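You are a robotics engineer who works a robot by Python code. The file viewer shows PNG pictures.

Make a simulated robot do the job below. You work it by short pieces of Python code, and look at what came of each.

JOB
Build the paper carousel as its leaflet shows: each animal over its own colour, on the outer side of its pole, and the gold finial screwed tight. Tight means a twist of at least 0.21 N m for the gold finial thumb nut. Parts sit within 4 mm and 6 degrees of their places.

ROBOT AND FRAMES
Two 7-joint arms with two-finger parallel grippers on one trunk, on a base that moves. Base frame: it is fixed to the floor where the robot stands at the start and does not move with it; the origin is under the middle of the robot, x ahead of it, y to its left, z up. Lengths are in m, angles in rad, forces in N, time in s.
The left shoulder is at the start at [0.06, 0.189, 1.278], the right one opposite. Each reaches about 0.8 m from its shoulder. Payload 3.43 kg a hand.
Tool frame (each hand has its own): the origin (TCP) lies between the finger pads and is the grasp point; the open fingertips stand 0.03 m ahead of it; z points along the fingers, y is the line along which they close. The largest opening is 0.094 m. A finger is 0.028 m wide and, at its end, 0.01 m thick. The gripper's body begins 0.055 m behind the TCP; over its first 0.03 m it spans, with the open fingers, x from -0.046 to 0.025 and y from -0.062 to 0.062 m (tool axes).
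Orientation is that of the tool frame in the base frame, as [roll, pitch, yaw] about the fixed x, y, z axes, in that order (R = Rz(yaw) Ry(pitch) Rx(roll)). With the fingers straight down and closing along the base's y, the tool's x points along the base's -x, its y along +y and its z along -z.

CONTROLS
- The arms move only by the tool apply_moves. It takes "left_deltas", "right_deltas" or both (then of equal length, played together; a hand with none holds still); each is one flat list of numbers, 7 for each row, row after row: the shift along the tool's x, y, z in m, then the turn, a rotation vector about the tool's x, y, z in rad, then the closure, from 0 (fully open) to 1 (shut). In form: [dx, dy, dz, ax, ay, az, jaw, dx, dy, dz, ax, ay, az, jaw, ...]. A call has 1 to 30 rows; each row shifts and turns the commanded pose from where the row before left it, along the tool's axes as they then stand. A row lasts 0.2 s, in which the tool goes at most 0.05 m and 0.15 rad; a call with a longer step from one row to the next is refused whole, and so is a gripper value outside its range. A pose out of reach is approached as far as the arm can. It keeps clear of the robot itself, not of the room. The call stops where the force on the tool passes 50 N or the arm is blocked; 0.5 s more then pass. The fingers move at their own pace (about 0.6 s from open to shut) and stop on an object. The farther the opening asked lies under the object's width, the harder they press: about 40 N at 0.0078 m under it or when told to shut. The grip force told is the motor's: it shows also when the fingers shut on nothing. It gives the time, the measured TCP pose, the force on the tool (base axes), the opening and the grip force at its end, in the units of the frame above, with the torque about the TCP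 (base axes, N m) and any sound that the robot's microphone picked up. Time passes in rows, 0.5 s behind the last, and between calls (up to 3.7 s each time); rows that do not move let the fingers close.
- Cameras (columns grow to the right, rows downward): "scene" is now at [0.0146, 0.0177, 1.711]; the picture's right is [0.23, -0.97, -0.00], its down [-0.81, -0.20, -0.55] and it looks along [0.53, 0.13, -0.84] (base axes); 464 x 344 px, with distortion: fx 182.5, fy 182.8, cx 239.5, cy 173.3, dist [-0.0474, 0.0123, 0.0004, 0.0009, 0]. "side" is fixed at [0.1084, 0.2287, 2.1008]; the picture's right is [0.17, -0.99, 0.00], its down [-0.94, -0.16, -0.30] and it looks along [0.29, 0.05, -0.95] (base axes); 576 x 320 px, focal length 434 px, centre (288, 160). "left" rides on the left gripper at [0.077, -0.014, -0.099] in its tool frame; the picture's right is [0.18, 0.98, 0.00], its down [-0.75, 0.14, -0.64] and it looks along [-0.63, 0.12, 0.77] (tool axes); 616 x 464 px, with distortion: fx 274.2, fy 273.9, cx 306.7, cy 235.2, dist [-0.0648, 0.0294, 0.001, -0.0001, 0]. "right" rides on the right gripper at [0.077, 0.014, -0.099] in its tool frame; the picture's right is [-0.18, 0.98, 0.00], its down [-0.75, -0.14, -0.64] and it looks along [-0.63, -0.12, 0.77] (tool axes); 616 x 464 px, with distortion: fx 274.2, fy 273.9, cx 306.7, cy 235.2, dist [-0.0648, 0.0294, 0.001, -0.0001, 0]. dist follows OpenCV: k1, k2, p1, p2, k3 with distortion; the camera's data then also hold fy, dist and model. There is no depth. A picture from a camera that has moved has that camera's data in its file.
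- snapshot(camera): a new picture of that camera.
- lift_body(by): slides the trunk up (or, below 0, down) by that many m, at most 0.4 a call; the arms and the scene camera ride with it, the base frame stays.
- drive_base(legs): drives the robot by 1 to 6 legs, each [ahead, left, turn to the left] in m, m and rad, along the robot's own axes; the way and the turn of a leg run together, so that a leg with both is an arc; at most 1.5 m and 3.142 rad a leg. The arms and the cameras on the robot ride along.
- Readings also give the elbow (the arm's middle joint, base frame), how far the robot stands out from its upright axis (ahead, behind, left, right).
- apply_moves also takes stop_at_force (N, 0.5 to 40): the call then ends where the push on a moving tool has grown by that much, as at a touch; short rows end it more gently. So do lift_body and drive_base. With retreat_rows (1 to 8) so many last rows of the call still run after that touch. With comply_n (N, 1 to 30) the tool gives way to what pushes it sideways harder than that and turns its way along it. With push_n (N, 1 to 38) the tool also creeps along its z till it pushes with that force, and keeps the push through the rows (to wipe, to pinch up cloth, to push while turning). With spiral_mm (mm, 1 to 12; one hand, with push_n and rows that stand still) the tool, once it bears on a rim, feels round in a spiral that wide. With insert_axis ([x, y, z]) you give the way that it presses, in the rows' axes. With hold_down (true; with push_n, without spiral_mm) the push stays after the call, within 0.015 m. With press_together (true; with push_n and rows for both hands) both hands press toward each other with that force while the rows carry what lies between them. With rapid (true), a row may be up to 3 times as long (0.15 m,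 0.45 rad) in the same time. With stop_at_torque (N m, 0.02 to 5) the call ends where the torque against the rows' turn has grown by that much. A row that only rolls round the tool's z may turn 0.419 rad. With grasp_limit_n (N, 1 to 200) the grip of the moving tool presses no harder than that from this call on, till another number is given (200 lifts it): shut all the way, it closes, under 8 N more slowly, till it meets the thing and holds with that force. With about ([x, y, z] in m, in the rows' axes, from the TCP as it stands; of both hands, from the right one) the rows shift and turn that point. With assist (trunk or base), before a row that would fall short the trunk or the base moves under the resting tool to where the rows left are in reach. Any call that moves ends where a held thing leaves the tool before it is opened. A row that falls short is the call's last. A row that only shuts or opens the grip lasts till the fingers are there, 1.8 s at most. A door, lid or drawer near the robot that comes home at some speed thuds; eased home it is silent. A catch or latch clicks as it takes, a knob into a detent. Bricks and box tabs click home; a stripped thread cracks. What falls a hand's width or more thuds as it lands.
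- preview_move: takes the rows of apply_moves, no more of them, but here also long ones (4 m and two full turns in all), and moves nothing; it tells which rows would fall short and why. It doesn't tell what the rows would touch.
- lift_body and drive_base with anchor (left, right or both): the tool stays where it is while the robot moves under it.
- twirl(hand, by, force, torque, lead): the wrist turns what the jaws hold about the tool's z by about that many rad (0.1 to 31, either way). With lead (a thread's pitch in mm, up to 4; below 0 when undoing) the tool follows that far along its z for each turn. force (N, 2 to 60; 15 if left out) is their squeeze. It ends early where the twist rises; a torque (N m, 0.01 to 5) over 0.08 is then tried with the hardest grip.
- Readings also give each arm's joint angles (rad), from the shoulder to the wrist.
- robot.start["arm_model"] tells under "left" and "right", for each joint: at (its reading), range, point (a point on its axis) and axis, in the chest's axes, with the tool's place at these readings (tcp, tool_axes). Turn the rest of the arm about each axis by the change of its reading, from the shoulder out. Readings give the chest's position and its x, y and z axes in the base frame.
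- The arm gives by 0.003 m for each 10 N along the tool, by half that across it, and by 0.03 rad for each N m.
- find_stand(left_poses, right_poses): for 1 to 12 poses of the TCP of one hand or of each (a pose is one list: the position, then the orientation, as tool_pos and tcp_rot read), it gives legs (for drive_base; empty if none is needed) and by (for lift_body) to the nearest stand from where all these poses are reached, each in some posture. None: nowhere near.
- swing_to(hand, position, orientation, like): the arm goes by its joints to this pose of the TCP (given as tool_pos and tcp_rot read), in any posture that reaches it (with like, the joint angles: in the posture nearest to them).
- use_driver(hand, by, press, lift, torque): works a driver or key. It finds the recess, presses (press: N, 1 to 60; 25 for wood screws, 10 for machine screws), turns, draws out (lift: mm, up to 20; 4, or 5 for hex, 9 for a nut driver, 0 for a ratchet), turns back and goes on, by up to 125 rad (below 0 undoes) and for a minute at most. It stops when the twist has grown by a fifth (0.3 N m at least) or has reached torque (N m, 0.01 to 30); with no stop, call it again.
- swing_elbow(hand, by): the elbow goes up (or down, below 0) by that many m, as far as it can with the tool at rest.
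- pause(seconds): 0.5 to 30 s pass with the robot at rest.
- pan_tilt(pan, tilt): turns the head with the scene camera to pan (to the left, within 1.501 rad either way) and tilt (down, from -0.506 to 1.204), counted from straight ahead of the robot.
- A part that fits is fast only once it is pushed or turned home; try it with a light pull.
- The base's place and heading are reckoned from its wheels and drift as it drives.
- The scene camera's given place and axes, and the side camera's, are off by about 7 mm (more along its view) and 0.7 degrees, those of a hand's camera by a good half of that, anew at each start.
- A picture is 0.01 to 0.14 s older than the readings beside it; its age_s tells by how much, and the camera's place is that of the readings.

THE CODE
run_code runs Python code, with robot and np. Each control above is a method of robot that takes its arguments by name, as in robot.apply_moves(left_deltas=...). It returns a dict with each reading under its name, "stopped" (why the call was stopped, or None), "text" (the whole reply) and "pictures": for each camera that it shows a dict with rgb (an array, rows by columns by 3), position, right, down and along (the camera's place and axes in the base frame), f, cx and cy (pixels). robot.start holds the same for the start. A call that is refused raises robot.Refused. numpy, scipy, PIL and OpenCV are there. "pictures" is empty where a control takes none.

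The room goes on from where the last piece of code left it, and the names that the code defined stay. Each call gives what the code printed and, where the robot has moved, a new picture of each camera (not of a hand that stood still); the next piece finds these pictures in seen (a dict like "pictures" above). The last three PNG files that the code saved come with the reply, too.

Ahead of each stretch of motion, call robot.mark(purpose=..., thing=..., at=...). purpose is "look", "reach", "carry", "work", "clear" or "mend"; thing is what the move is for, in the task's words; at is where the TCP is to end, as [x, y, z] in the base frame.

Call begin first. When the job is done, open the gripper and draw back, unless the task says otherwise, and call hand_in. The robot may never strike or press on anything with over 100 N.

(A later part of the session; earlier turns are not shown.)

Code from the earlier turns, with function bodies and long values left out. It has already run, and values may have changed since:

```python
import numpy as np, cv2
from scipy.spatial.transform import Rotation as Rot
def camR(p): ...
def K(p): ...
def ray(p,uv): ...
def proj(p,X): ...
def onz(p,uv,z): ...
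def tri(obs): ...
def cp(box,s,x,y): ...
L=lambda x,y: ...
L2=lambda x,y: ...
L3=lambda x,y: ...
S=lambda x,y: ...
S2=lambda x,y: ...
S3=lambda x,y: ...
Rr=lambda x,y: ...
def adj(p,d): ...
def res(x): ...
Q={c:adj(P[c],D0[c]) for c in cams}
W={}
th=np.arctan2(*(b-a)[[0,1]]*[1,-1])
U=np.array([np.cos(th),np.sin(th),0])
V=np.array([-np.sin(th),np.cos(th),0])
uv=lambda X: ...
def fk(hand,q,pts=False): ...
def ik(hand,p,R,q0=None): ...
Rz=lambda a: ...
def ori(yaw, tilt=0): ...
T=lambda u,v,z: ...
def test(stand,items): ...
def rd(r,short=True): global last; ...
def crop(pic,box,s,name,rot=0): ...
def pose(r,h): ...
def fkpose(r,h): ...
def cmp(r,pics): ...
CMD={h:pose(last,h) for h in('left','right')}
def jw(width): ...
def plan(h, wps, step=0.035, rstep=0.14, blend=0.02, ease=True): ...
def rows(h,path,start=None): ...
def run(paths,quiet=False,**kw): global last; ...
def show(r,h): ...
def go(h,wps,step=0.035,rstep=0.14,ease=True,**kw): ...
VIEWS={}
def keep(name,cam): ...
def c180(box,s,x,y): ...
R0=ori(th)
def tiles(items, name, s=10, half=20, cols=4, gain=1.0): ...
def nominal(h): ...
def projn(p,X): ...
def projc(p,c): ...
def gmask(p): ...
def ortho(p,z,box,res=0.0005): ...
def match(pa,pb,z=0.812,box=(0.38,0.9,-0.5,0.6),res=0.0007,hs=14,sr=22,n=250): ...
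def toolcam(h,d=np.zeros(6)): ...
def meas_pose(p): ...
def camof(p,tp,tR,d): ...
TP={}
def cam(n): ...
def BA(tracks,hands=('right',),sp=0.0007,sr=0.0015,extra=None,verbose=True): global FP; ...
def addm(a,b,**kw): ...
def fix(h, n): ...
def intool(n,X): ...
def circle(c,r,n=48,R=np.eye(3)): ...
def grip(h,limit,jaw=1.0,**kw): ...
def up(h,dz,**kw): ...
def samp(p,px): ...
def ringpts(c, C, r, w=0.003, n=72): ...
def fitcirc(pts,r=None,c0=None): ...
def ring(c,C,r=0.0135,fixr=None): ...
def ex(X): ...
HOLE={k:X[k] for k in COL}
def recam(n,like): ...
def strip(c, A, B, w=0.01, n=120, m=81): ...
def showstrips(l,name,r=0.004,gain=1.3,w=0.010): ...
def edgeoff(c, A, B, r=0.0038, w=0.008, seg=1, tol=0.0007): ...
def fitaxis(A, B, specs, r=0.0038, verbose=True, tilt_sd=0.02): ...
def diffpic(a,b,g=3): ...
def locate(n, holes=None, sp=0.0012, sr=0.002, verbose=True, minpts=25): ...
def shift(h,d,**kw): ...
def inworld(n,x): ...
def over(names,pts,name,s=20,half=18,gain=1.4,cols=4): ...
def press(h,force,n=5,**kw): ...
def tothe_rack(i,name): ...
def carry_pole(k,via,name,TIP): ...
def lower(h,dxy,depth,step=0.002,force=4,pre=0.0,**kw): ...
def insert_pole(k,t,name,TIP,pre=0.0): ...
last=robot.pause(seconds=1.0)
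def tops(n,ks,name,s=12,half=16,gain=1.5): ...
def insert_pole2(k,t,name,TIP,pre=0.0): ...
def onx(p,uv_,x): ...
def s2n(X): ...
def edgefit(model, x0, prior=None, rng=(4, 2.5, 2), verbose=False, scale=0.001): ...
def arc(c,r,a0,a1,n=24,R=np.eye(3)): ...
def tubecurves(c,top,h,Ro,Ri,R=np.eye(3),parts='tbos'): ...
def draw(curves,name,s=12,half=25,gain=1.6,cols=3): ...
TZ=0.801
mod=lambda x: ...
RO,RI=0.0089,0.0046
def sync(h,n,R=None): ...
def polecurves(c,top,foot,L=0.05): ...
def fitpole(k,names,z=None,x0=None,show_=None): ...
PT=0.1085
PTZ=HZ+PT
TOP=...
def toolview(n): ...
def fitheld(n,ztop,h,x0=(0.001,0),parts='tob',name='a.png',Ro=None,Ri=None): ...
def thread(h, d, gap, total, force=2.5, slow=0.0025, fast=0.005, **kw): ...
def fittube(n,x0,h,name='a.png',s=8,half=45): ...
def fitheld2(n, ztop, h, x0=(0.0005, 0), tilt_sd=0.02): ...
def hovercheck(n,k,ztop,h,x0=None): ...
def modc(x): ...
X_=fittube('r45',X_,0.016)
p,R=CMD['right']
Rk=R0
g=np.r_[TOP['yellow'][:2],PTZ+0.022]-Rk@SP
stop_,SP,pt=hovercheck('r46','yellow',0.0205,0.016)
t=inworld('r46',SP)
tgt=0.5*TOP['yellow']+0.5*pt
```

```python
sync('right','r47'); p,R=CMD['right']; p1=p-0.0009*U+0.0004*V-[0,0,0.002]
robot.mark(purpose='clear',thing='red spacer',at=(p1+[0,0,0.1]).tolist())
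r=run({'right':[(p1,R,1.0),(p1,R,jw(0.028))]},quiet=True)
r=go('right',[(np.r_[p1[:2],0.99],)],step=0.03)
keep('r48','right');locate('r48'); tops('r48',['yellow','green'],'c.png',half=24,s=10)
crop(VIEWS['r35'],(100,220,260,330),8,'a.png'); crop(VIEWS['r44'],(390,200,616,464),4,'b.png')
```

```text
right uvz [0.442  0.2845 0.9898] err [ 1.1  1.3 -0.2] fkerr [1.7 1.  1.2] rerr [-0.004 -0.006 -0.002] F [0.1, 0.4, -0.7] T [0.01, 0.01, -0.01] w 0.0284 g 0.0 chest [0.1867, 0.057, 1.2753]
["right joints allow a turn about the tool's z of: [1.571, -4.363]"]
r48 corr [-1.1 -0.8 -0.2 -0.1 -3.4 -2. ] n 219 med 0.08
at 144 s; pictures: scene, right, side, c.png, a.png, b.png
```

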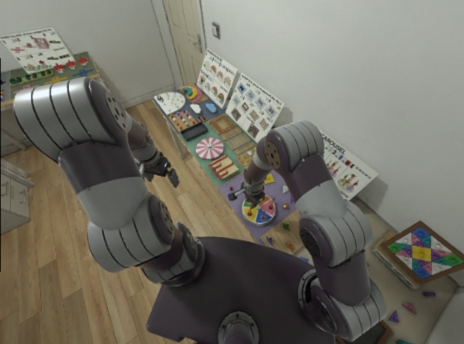

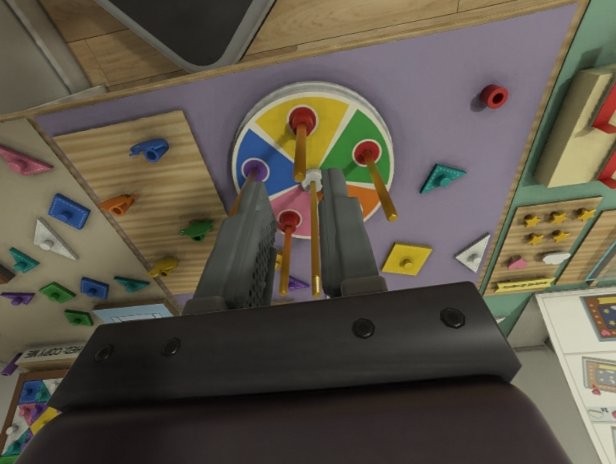

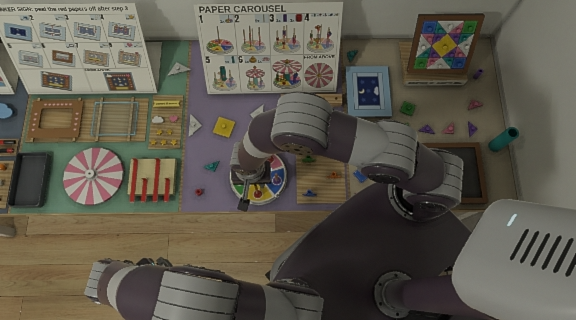

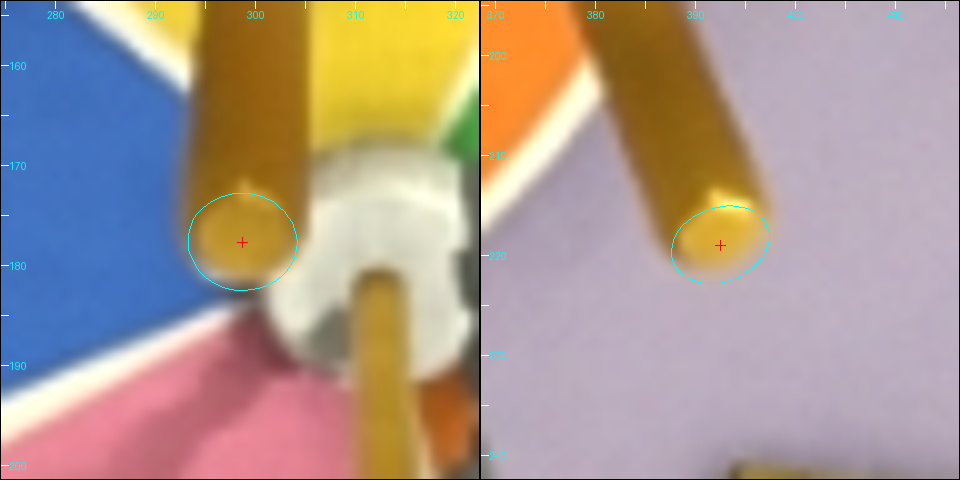

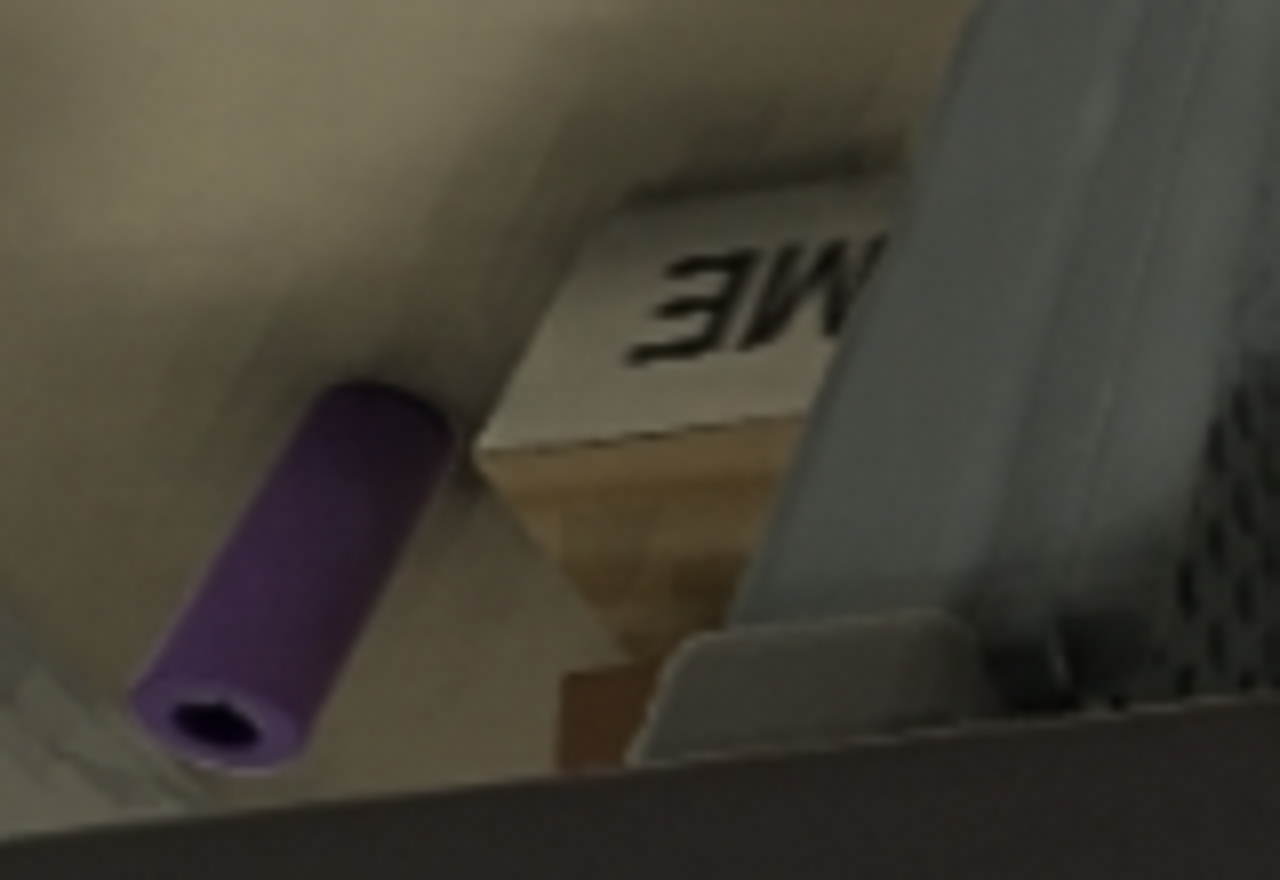

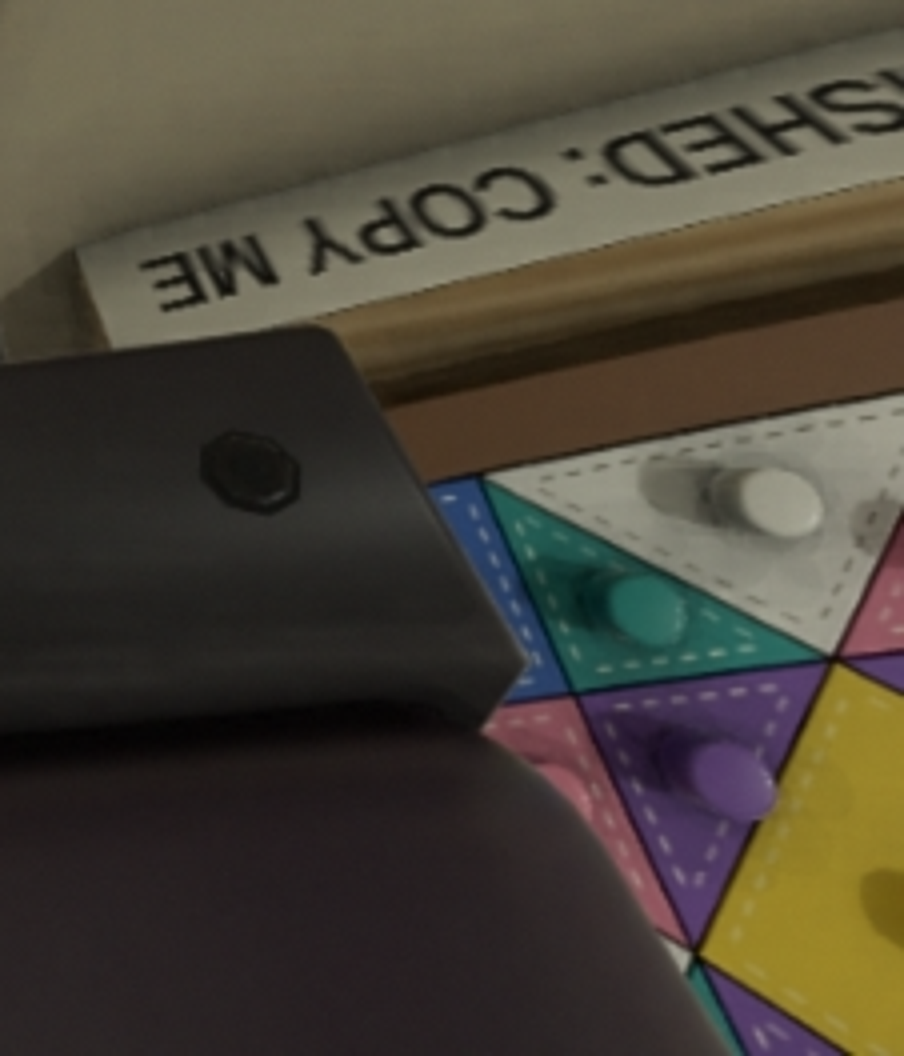

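```python
b=(100,220)
print('label bottom',uv(onz(cam('r44'),cp((390,200),4,77,250),TZ)),uv(onz(cam('r35'),cp(b,8,618,213),TZ)))
X1=onz(cam('r35'),cp(b,8,618,213),TZ)
o,v=ray(cam('r35'),cp(b,8,474,453)); s=((X1-o)[:2]@v[:2])/(v[:2]@v[:2]); print('label top',uv(o+s*v))
# frame corners from the start pictures
for nm,s_,c_ in [('frame lower right',(889,228),(1187,396)),('frame lower left',(472,222),(968,384))]:
    X1,e=tri([(Q['side'],S2(*s_)[1]),(Q['scene'],C_(*c_)[1]) if False else (Q['scene'],cp((140,90),7,*c_))]); print(nm,uv(s2n(X1)),e)
for nm,s_,c_ in [('frame upper right',(1452/3-.5,42/3-.5),(1224,176)),('frame upper left',(1256/3-.5,42/3-.5),(997,163))]:
    X1,e=tri([(Q['side'],s_),(Q['scene'],cp((140,90),7,*c_))]); print(nm,uv(s2n(X1)),e)
X1,e=tri([(cam('r35'),cp(b,8,561,676)),(cam('r24'),(16,382))]); print('frame lr hand',uv(X1),e)
X1,e=tri([(cam('r44'),cp((390,200),4,832,657)),(cam('r4'),(108/3-.5,100+572/3-.5))]); print('yellow tip',uv(X1),e)
X1,e=tri([(cam('r44'),cp((390,200),4,785,503)),(cam('r4'),(102/3-.5,100+499/3-.5))]); print('white knob',uv(X1),e)
# arm postures for the tilted grasp
Rc=np.array(last['chest axes']).T; cp_=np.array(last['chest position'])
for yaw,tilt in[(0,0.35),(0,0.45),(0,0.55),(-0.1,0.45)]:
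    R=ori(th+yaw,tilt); g=T(0.821,-0.441,0.831)-R@[0,0,0.02]
    q,e=ik('right',Rc.T@(g-cp_),Rc.T@R,last['right_joint angles']); _,_,ps=fk('right',q,True)
    print(yaw,tilt,np.round(q,2),round(e,4),[np.round(uv(Rc@x+cp_),3).tolist() for x in ps[3:]])
```

```text
label bottom [ 0.7947 -0.399   0.801 ] [ 0.7944 -0.3962  0.801 ]
label top [ 0.7933 -0.3972  0.8365]
frame lower right [ 0.8172 -0.3969  0.8466] [[0.9, -0.2], [-0.4, 0.1]]
frame lower left [ 0.8283 -0.2037  0.8415] [[-0.2, 0.1], [0.1, -0.0]]
frame upper right [ 0.9205 -0.3968  1.0081] [[0.4, -0.1], [-0.2, 0.1]]
frame upper left [ 0.9268 -0.2053  1.0077] [[0.3, -0.1], [-0.2, 0.1]]
frame lr hand [ 0.8142 -0.3889  0.8551] [[3.4, 6.9], [-1.4, -2.9]]
yellow tip [ 0.8462 -0.3016  0.8953] [[0.6, 1.9], [0.6, -1.0]]
white knob [ 0.8248 -0.3     0.8775] [[0.3, 1.5], [0.4, -0.8]]
0 0.35 [ 1.43  1.71 -0.14  0.83 -2.66 -0.53  2.01] 0.0 [[0.591, -0.3, 1.219], [0.653, -0.357, 1.178], [0.744, -0.441, 1.042], [0.768, -0.441, 0.977]]
0 0.45 [ 1.45  1.68 -0.12  0.94 -2.35 -0.44  1.68] 0.0 [[0.586, -0.307, 1.228], [0.643, -0.363, 1.18], [0.723, -0.441, 1.034], [0.754, -0.441, 0.971]]
0 0.55 [ 1.48  1.66 -0.1   1.01 -1.98 -0.42  1.3 ] 0.0 [[0.58, -0.314, 1.23], [0.633, -0.369, 1.177], [0.703, -0.441, 1.023], [0.74, -0.441, 0.963]]
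-0.1 0.45 [ 1.44  1.65 -0.12  1.   -2.3  -0.36  1.73] 0.0 [[0.59, -0.305, 1.235], [0.647, -0.358, 1.184], [0.724, -0.431, 1.034], [0.754, -0.434, 0.971]]
at 144 s; pictures: none, as the robot has not moved
```

```python
cs=[cam(n) for n in('r47','r48','r18o','r15')]
mod=lambda x:sum([tubecurves(c,x[:3],0.016,RO,RI) for c in cs],[])
X1,e=tri([(cs[0],(580,133)),(cs[1],(498,99)),(cs[2],(532,112)),(cs[3],(468,71))]); x=edgefit(mod,X1); RED0=x; print(uv(X1),uv(x),e)
PUR2=W['pur2n'][:3].copy(); PUR2[2]=TZ+0.042
sync('right','r48',R0); CMD['left']=(meas_pose(VIEWS['l38'])[0],Rot.from_euler('xyz',last['left_tcp_rot']).as_matrix())
CMD['left']=(CMD['left'][0],ori(np.arctan2(-CMD['left'][1][1,0],-CMD['left'][1][0,0])))
Rp=ori(th,0.35); gp=PUR2-Rp@[-0.002,0,0.017]
p=CMD['right'][0]
wr=[(p+[0,0,0.012]-0.04*V,None,jw(0.03)),(T(0.52,0.05,1.0),),(T(0.74,-0.36,0.98),Rp),(gp-Rp[:,2]*0.085+0.006*V,),(gp-Rp[:,2]*0.05+0.003*V,)]
Rl=ori(th+1.1); gl=np.r_[RED0[:2],TZ+0.016+0.019]
wl=[(T(0.40,0.475,1.0),Rl,jw(0.032)),(gl+[0,0,0.085],),(gl+[0,0,0.045],)]
pr=plan('right',wr,0.04); pl=plan('left',wl,0.025); print(len(pr),len(pl))
print(robot.preview_move(right_deltas=rows('right',pr+[(gp,Rp,0.7)]))['text'])
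print(robot.preview_move(left_deltas=rows('left',pl+[(gl,Rl,0.7)]))['text'])
```

```text
[0.458  0.4661 0.8141] [0.4575 0.4637 0.8166] [[-0.2, 1.2], [0.8, -1.7], [-0.9, 0.4], [0.1, 0.7]]
23 18
every row is in reach
every row is in reach
at 144 s; pictures: scene, side
```

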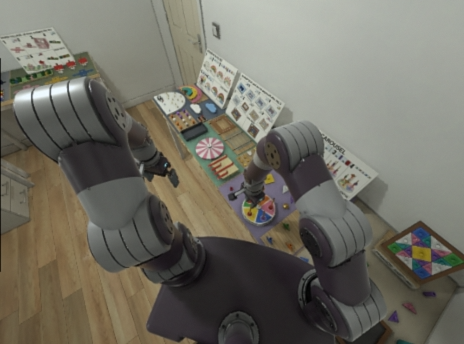

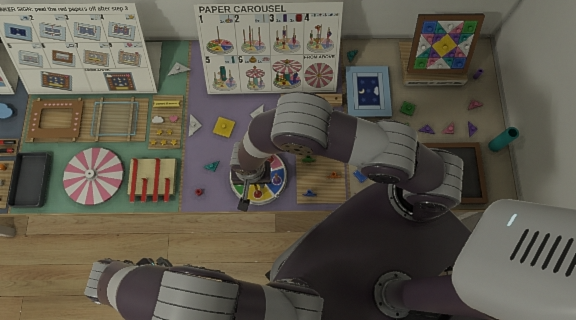

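```python
robot.mark(purpose='reach',thing='purple spacer and red spacer',at=gp.tolist())
pl=plan('left',wl,0.019); print(len(pl))
r=run({'right':pr,'left':pl})
keep('r49','right');keep('l49','left')
PUR2=fittube('r49',PUR2,0.042,'a.png'); X_=fittube('l49',RED0,0.016,'b.png')
print(r['right_joint angles'])
```

```text
23
right uvz [ 0.7981 -0.4369  0.9045] err [ 1.7  1.4 -0.8] fkerr [2.  0.7 2.2] rerr [-0.001 -0.003 -0.   ] F [0.2, 0.6, 0.0] T [-0.01, 0.0, -0.03] w 0.0305 g 0.0 chest [0.1899, 0.0543, 1.2762]
left uvz [0.4568 0.4616 0.8825] err [-0.4 -2.2  1.5] fkerr [ 0.  -2.8  3.2] rerr [0.    0.002 0.001] F [0.2, 0.4, -0.6] T [0.01, 0.0, 0.02] w 0.032 g 0.0 chest [0.1899, 0.0543, 1.2762]
["left joints allow a turn about the tool's z of: [3.316, -2.443]", "right joints allow a turn about the tool's z of: [1.047, -4.887]"]
[ 0.8234 -0.4418  0.843 ] in tool [-0.002  -0.0048  0.0678]
[0.4598 0.4643 0.817 ] in tool [-0.0037 -0.0012  0.0656]
[1.443, 1.513, -0.251, 1.26, -2.527, -0.428, 1.841]
at 150 s; pictures: scene, right, left, side, a.png, b.png
```

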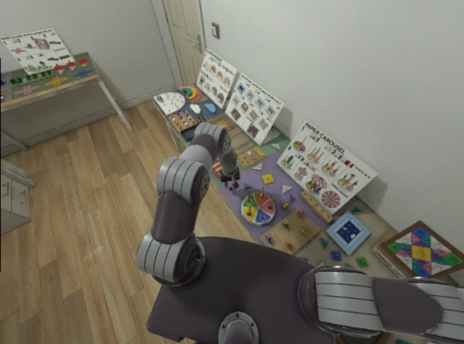

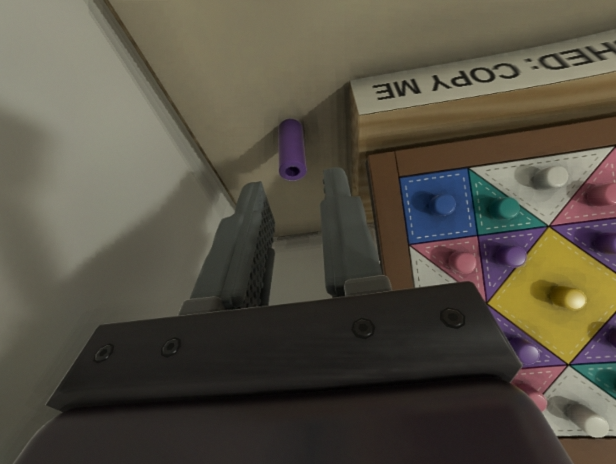

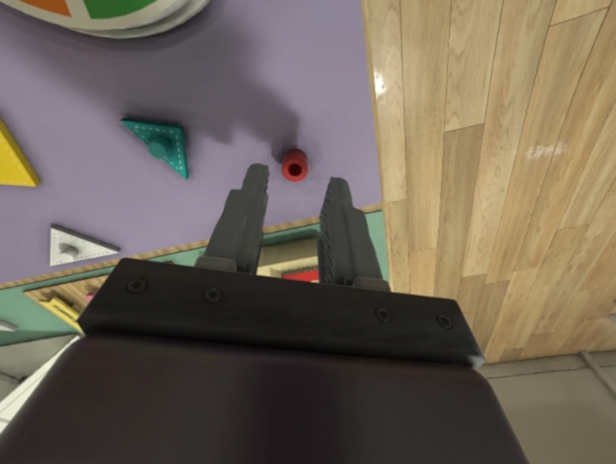

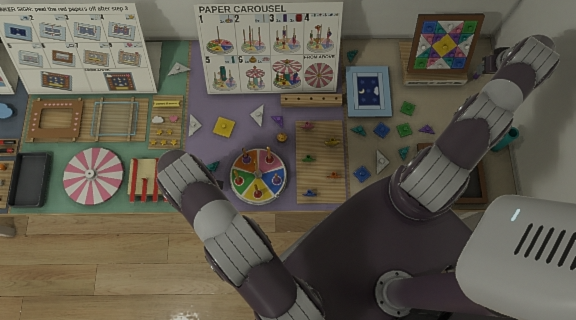

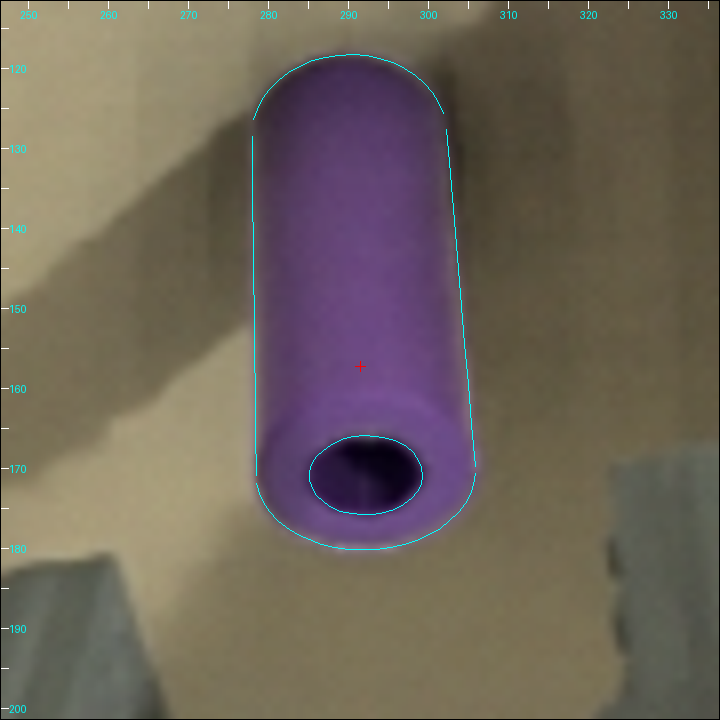

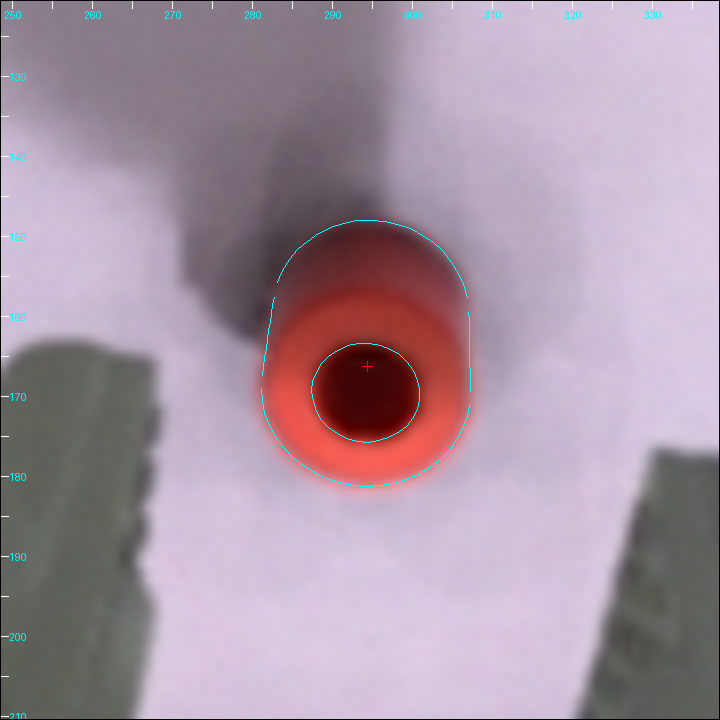

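```python
sync('right','r49');sync('left','l49')
gp=PUR2-Rp@[-0.002,0,0.017]; gl=np.r_[0.6*X_[:2]+0.4*RED0[:2],TZ+0.016+0.019]
r=run({'right':plan('right',[(gp-Rp[:,2]*0.025,),(gp,)],0.009),'left':plan('left',[(gl+[0,0,0.025],),(gl,)],0.0085)},stop_at_force=3)
keep('r50','right');keep('l50','left')
PUR2=fittube('r50',PUR2,0.042,'a.png'); X_=fittube('l50',X_,0.016,'b.png')
```

```text
right uvz [ 0.8155 -0.4424  0.8582] err [-0.2 -0.6 -0.1] fkerr [ 0.5 -1.9  1.8] rerr [-0.    -0.001  0.   ] F [0.2, -0.5, -0.2] T [0.03, 0.01, 0.01] w 0.0305 g 0.1 chest [0.1901, 0.0542, 1.2762]
left uvz [0.4594 0.4655 0.8332] err [ 0.2  1.5 -2.8] fkerr [-0.5  0.5  0.4] rerr [-0.001  0.004  0.001] F [0.5, -0.2, 0.0] T [0.05, 0.02, 0.0] w 0.032 g 0.0 chest [0.1901, 0.0542, 1.2762]
["left joints allow a turn about the tool's z of: [3.316, -2.443]", "right joints allow a turn about the tool's z of: [0.873, -4.887]"]
[ 0.8213 -0.4425  0.843 ] in tool [-0.0005  0.      0.0164]
[0.46   0.4636 0.817 ] in tool [ 0.0009 -0.0013  0.0172]
at 152 s; pictures: scene, right, left, side, a.png, b.png
```

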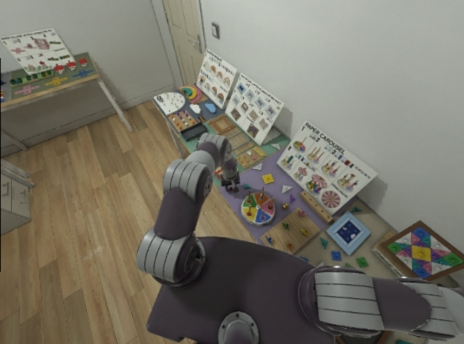

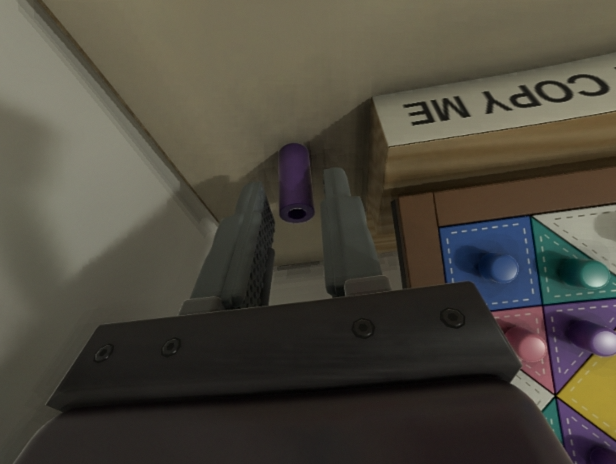

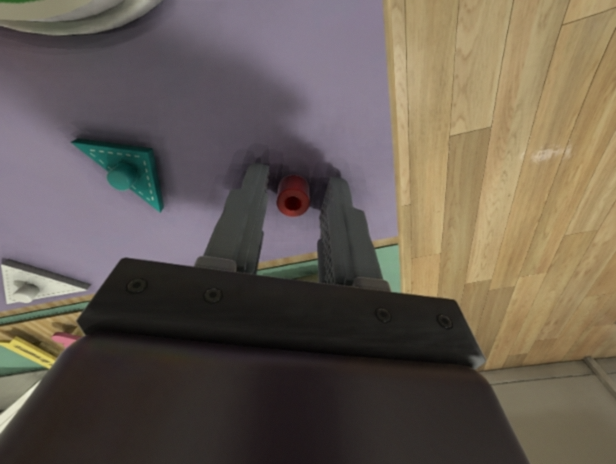

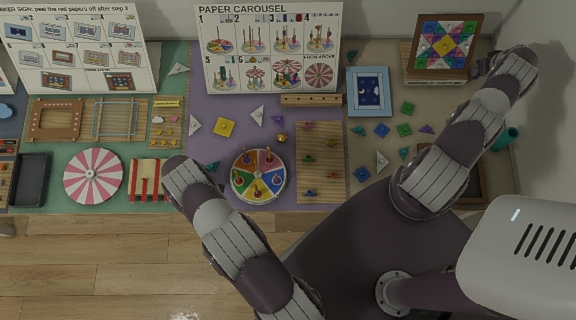

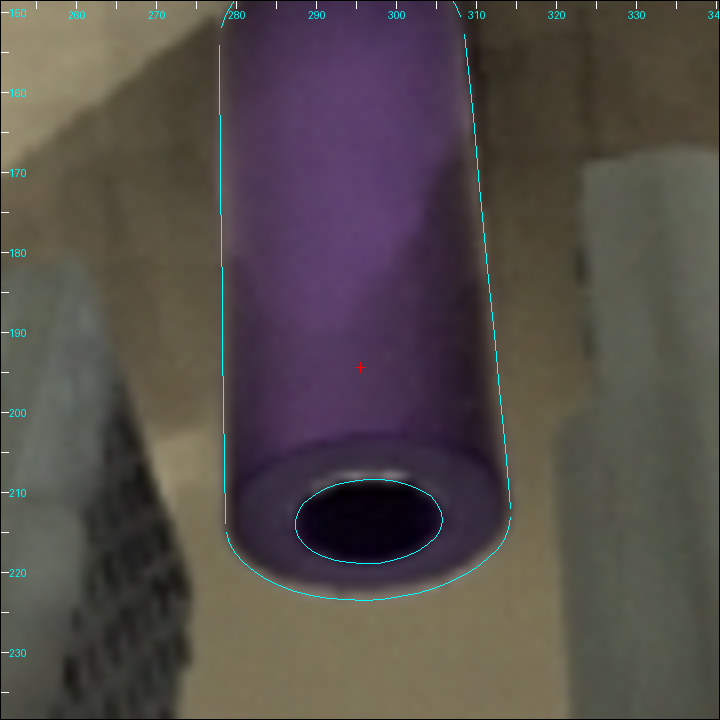

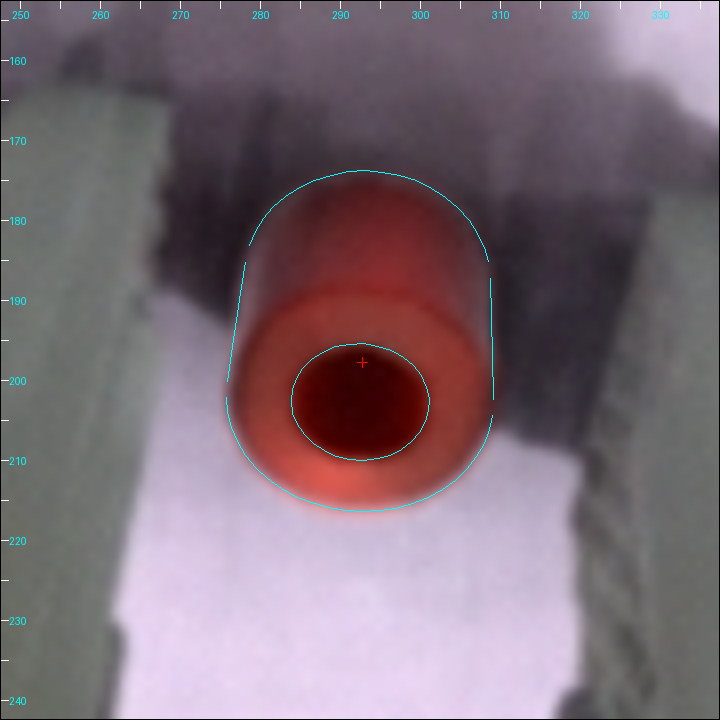

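```python
sync('right','r50');sync('left','l50')
pr_,Rr_=CMD['right']; pl_,Rl_=CMD['left']
HELD_R=(intool('r50',PUR2),intool('r50',PUR2-[0,0,0.042])); print(HELD_R)
r=run({'right':[(pr_,Rr_,1.0)],'left':[(pl_+Rl_@[0,-0.001,0],Rl_,1.0)]},grasp_limit_n=12)
SPL=np.array([0.0005,0,0.0335]); g=np.r_[TOP['green'][:2],PTZ+0.022]-Rl@SPL
wl=[(pl_+[0,0,0.05],),(pl_+[0,0,0.15]-0.03*V,),(g+[0,0,0.012],),(g,)]
Rb=ori(th+0.6,0.35)
wr=[(pr_+[0,0,0.012]-0.004*U,),(pr_+[0,0,0.06]-0.03*U+0.005*V,),(T(0.73,-0.35,0.98),),(T(0.55,-0.02,1.03),ori(th+0.35,0.35))]
gb=np.r_[TOP['blue'][:2],PTZ+0.016]-Rb@HELD_R[1]
pr=plan('right',wr,0.04); pl=plan('left',wl,0.017); print(len(pr),len(pl))
print(robot.preview_move(right_deltas=rows('right',pr+[(T(0.5,0.1,1.03),Rb,1),(gb,Rb,1),(gb-[0,0,0.125],Rb,1)]))['text'])
q=np.array(last['right_joint angles'])
for p_,R_,_ in pr+plan('right',[(pr[-1][0],pr[-1][1])],1)[:0]+[(T(0.52,0.05,1.03),ori(th+0.5,0.35),1),(T(0.5,0.12,1.03),Rb,1),(gb,Rb,1),(gb-[0,0,0.06],Rb,1),(gb-[0,0,0.125],Rb,1)]:
    q,e=ik('right',Rc.T@(p_-cp_),Rc.T@R_,q); print(np.round(uv(p_),3),np.round(q,2),round(e,4))
```

```text
(array([-0.0005,  0.    ,  0.0164]), array([0.0139, 0.    , 0.0558]))
right uvz [ 0.8154 -0.4425  0.8578] err [ 0.3  0.  -0.4] fkerr [ 0.6 -0.6  0.8] rerr [-0.     0.005  0.002] F [-0.1, 0.5, 0.6] T [0.0, 0.01, 0.01] w 0.0162 g 11.6 chest [0.19, 0.0541, 1.2762]
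left uvz [0.4589 0.4646 0.8348] err [-1.3 -0.2  0.6] fkerr [-0.2  0.3  3.3] rerr [-0.004  0.004  0.002] F [-0.3, -0.3, 1.1] T [-0.01, -0.03, -0.03] w 0.0171 g 10.2 chest [0.19, 0.0541, 1.2762]
["left joints allow a turn about the tool's z of: [3.316, -2.443]", "right joints allow a turn about the tool's z of: [0.873, -4.887]"]
16 17
right hand would fall short: row 15, 16, 17, 18, 19 (row 15: the arm would meet the robot's body; short by 0.032 m and 0.035 rad; another posture of the arm reaches the last pose; with assist the robot looks for a place from which the rows are in reach)
[ 0.807 -0.442  0.877] [ 1.44  1.65 -0.25  1.05 -2.62 -0.49  1.94] 0.0
[ 0.789 -0.438  0.91 ] [ 1.46  1.49 -0.23  1.27 -2.53 -0.43  1.83] 0.0
[ 0.772 -0.416  0.933] [ 1.45  1.34 -0.19  1.48 -2.37 -0.35  1.66] 0.0
[ 0.755 -0.389  0.952] [ 1.43  1.2  -0.13  1.66 -2.14 -0.28  1.44] 0.0
[ 0.737 -0.362  0.972] [ 1.41  1.05 -0.02  1.78 -1.87 -0.24  1.18] 0.0
[ 0.72  -0.331  0.983] [ 1.38  0.86  0.21  1.81 -1.58 -0.23  0.89] 0.0
[ 0.702 -0.298  0.988] [ 1.35  0.66  0.47  1.79 -1.36 -0.23  0.66] 0.0
[ 0.684 -0.265  0.993] [ 1.31  0.48  0.7   1.79 -1.2  -0.24  0.5 ] 0.0
[ 0.666 -0.232  0.998] [ 1.26  0.32  0.88  1.8  -1.07 -0.26  0.39] 0.0
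[ 0.648 -0.199  1.003] [ 1.2   0.16  1.03  1.83 -0.96 -0.27  0.3 ] 0.0
[ 0.63  -0.166  1.008] [ 1.12  0.01  1.16  1.87 -0.85 -0.27  0.23] 0.0
[ 0.612 -0.134  1.013] [ 1.01 -0.14  1.26  1.93 -0.74 -0.27  0.19] 0.0
[ 0.594 -0.101  1.018] [ 0.88 -0.28  1.34  1.99 -0.61 -0.27  0.16] 0.0
[ 0.576 -0.068  1.023] [ 0.7  -0.31  1.31  2.1  -0.36 -0.31  0.05] 0.0
[ 0.558 -0.035  1.028] [ 0.47 -0.31  1.27  2.18 -0.13 -0.35  0.  ] 0.0
[ 0.55 -0.02  1.03] [ 0.36 -0.31  1.25  2.21 -0.03 -0.36  0.  ] 0.0
[0.52 0.05 1.03] [-0.12 -0.23  1.19  2.2   0.28 -0.36  0.02] 0.0
[0.5  0.12 1.03] [-0.42 -0.05  1.04  2.12  0.54 -0.33 -0.04] 0.0
[0.466 0.223 1.009] [-0.7   0.38  0.69  1.98  1.   -0.29 -0.22] 0.0
[0.466 0.223 0.949] [-0.71  0.49  0.89  1.75  0.8  -0.34 -0.02] 0.0
[0.466 0.223 0.884] [-0.71  0.68  0.98  1.53  0.69 -0.39  0.11] 0.0
at 154 s; pictures: scene, right, left, side
```

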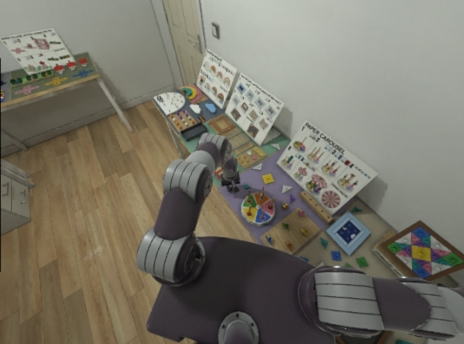

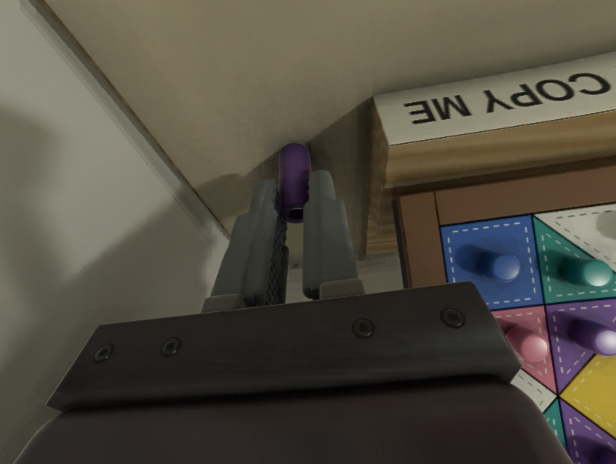

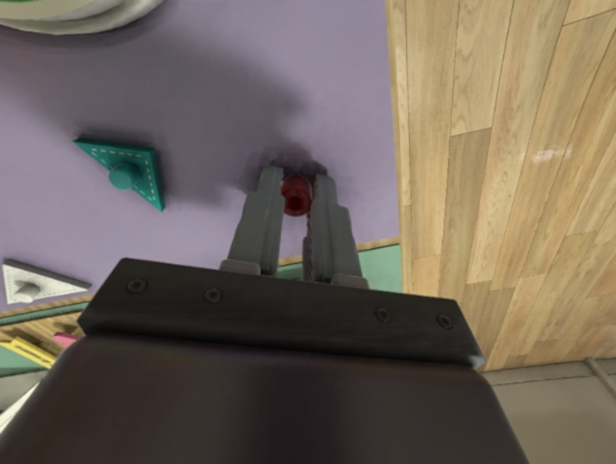

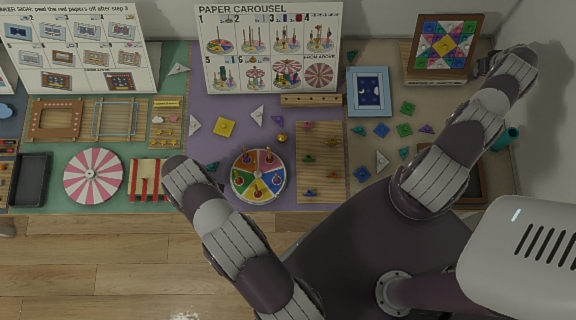

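```python
Rb=ori(th+0.9,0.35); gb=np.r_[TOP['blue'][:2],PTZ+0.016]-Rb@HELD_R[1]
wr=[(pr_+[0,0,0.012]-0.004*U,),(pr_+[0,0,0.06]-0.03*U+0.005*V,),(T(0.73,-0.35,0.97),),(T(0.675,-0.19,0.99),ori(th+0.1,0.35)),(T(0.66,-0.02,1.0),ori(th+0.4,0.35))]
wr2=[(T(0.58,0.125,1.015),ori(th+0.75,0.35)),(gb+[0,0,0.01],Rb),(gb,)]
full=plan('right',wr+wr2+[(gb-[0,0,0.125],)],0.04); print(len(full))
res_=robot.preview_move(right_deltas=rows('right',full))['text']; print(res_)
if res_.startswith('every'):
    robot.mark(purpose='carry',thing='red spacer and purple spacer',at=np.r_[g[:2],0.89].tolist())
    r=run({'right':plan('right',wr,0.035),'left':plan('left',wl,0.018)})
    print(r['right_joint angles'])
    keep('l51','left');locate('l51'); keep('r51','right')
    crop(VIEWS['l51'],(100,0,450,260),4,'a.png')
```

```text
26
every row is in reach
right uvz [ 0.6608 -0.0188  1.0013] err [0.6 1.3 1.3] fkerr [1.  0.2 2.6] rerr [ 0.001  0.002 -0.001] F [0.4, 0.2, 0.3] T [-0.01, 0.02, 0.02] w 0.0162 g 12.0 chest [0.1889, 0.0559, 1.2716]
left uvz [0.4846 0.3414 0.9932] err [0.3 1.6 1.5] fkerr [-1.  -0.1  1.8] rerr [-0.002  0.004  0.002] F [-0.7, -0.8, 0.4] T [-0.03, 0.01, 0.0] w 0.0171 g 10.0 chest [0.1889, 0.0559, 1.2716]
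["left joints allow a turn about the tool's z of: [3.665, -2.269]", "right joints allow a turn about the tool's z of: [2.967, -4.712]"]
[0.515, 0.188, 0.948, 1.944, -0.284, -0.291, 0.056]
l51 corr [-1.3 -0.3 -1.   0.7  0.8  2.2] n 183 med 0.07
at 158 s; pictures: scene, right, left, side, a.png
```

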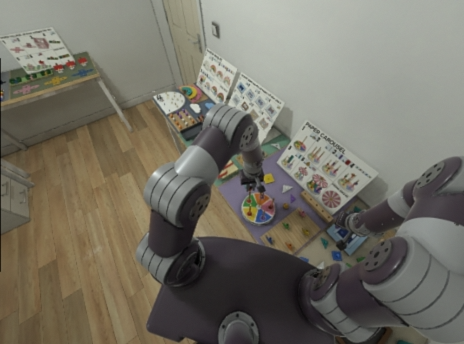

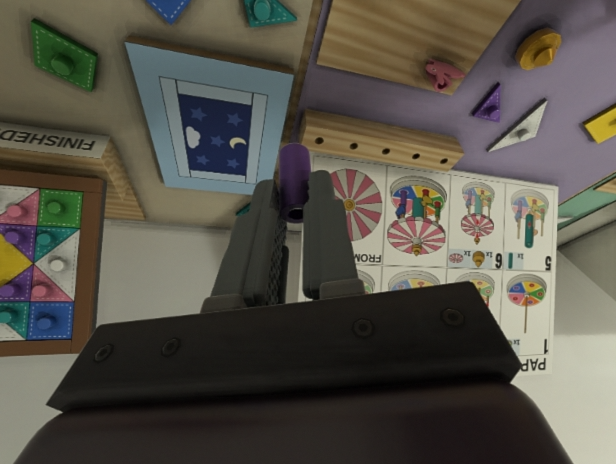

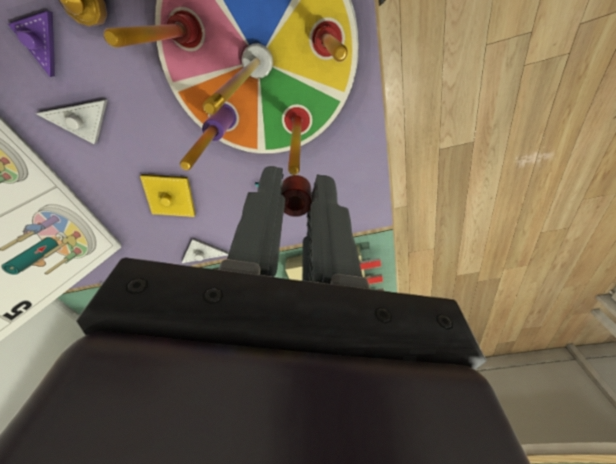

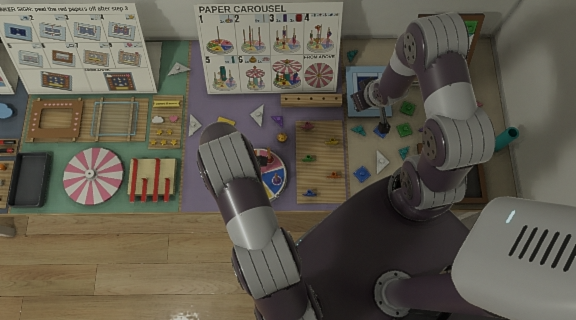

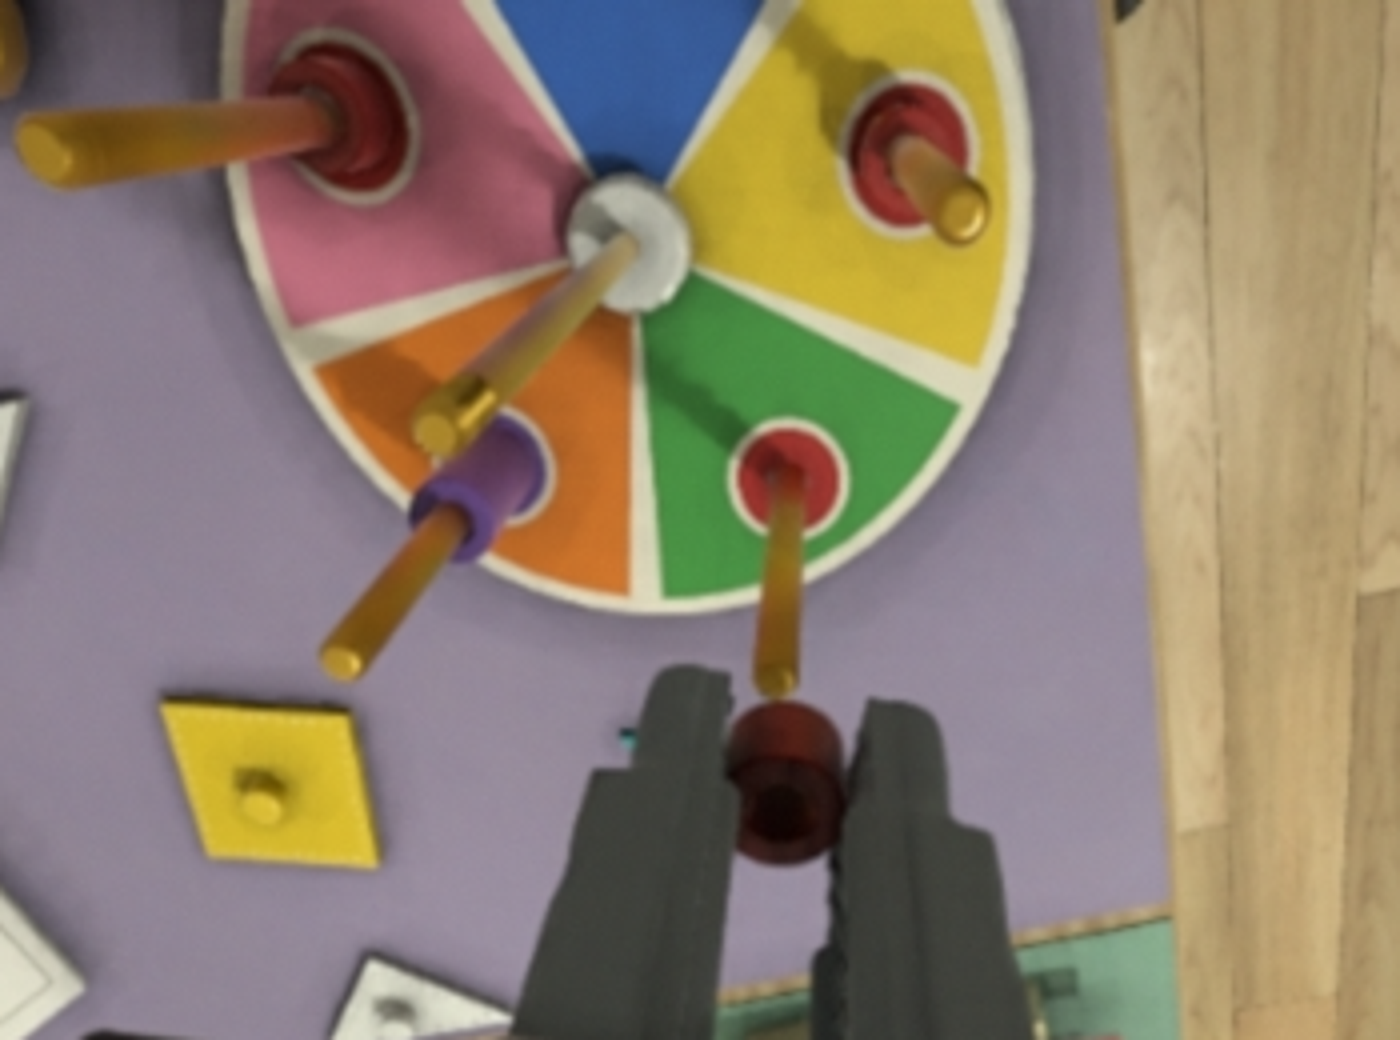

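```python
stop_,SPL,pt=hovercheck('l51','green',0.0178,0.016)
TOP['pink']=fitpole('pink',['r39','r43'],z=PTZ); TOP['orange']=fitpole('orange',['r43'],z=PTZ,x0=HOLE['orange']+[0,0,PT]-0.001*U)
for k in('pink','orange','yellow'): print(k,uv(TOP[k]-HOLE[k])*1e3,uv(fitpole(k,['l51'],z=PTZ,x0=TOP[k])-HOLE[k])*1e3)
crop(VIEWS['r51'],(320,160,565,380),6,'b.png',180)
```

```text
l51 corr [-1.4 -0.1 -0.9 -0.7  0.6  4. ] n 204 med 0.07
held top [ 0.0005 -0.0002  0.0178] bottom [0.0002 0.0003 0.0338] tilt [-0.0212 -0.0267]
pole top - hole [  0.0983   0.1491 108.4937] vs map [0.6133 0.4556 0.    ]
off [-2.1951  0.8355 22.3917]
pink [  0.0158  -0.2039 108.5251] [  0.176   -0.0347 108.5251]
orange [ -0.9091  -0.0563 108.4772] [ -0.7733   0.0276 108.4772]
yellow [  0.4108  -0.1495 108.5043] [  0.0631   0.1074 108.5043]
at 158 s; pictures: a.png, b.png
```

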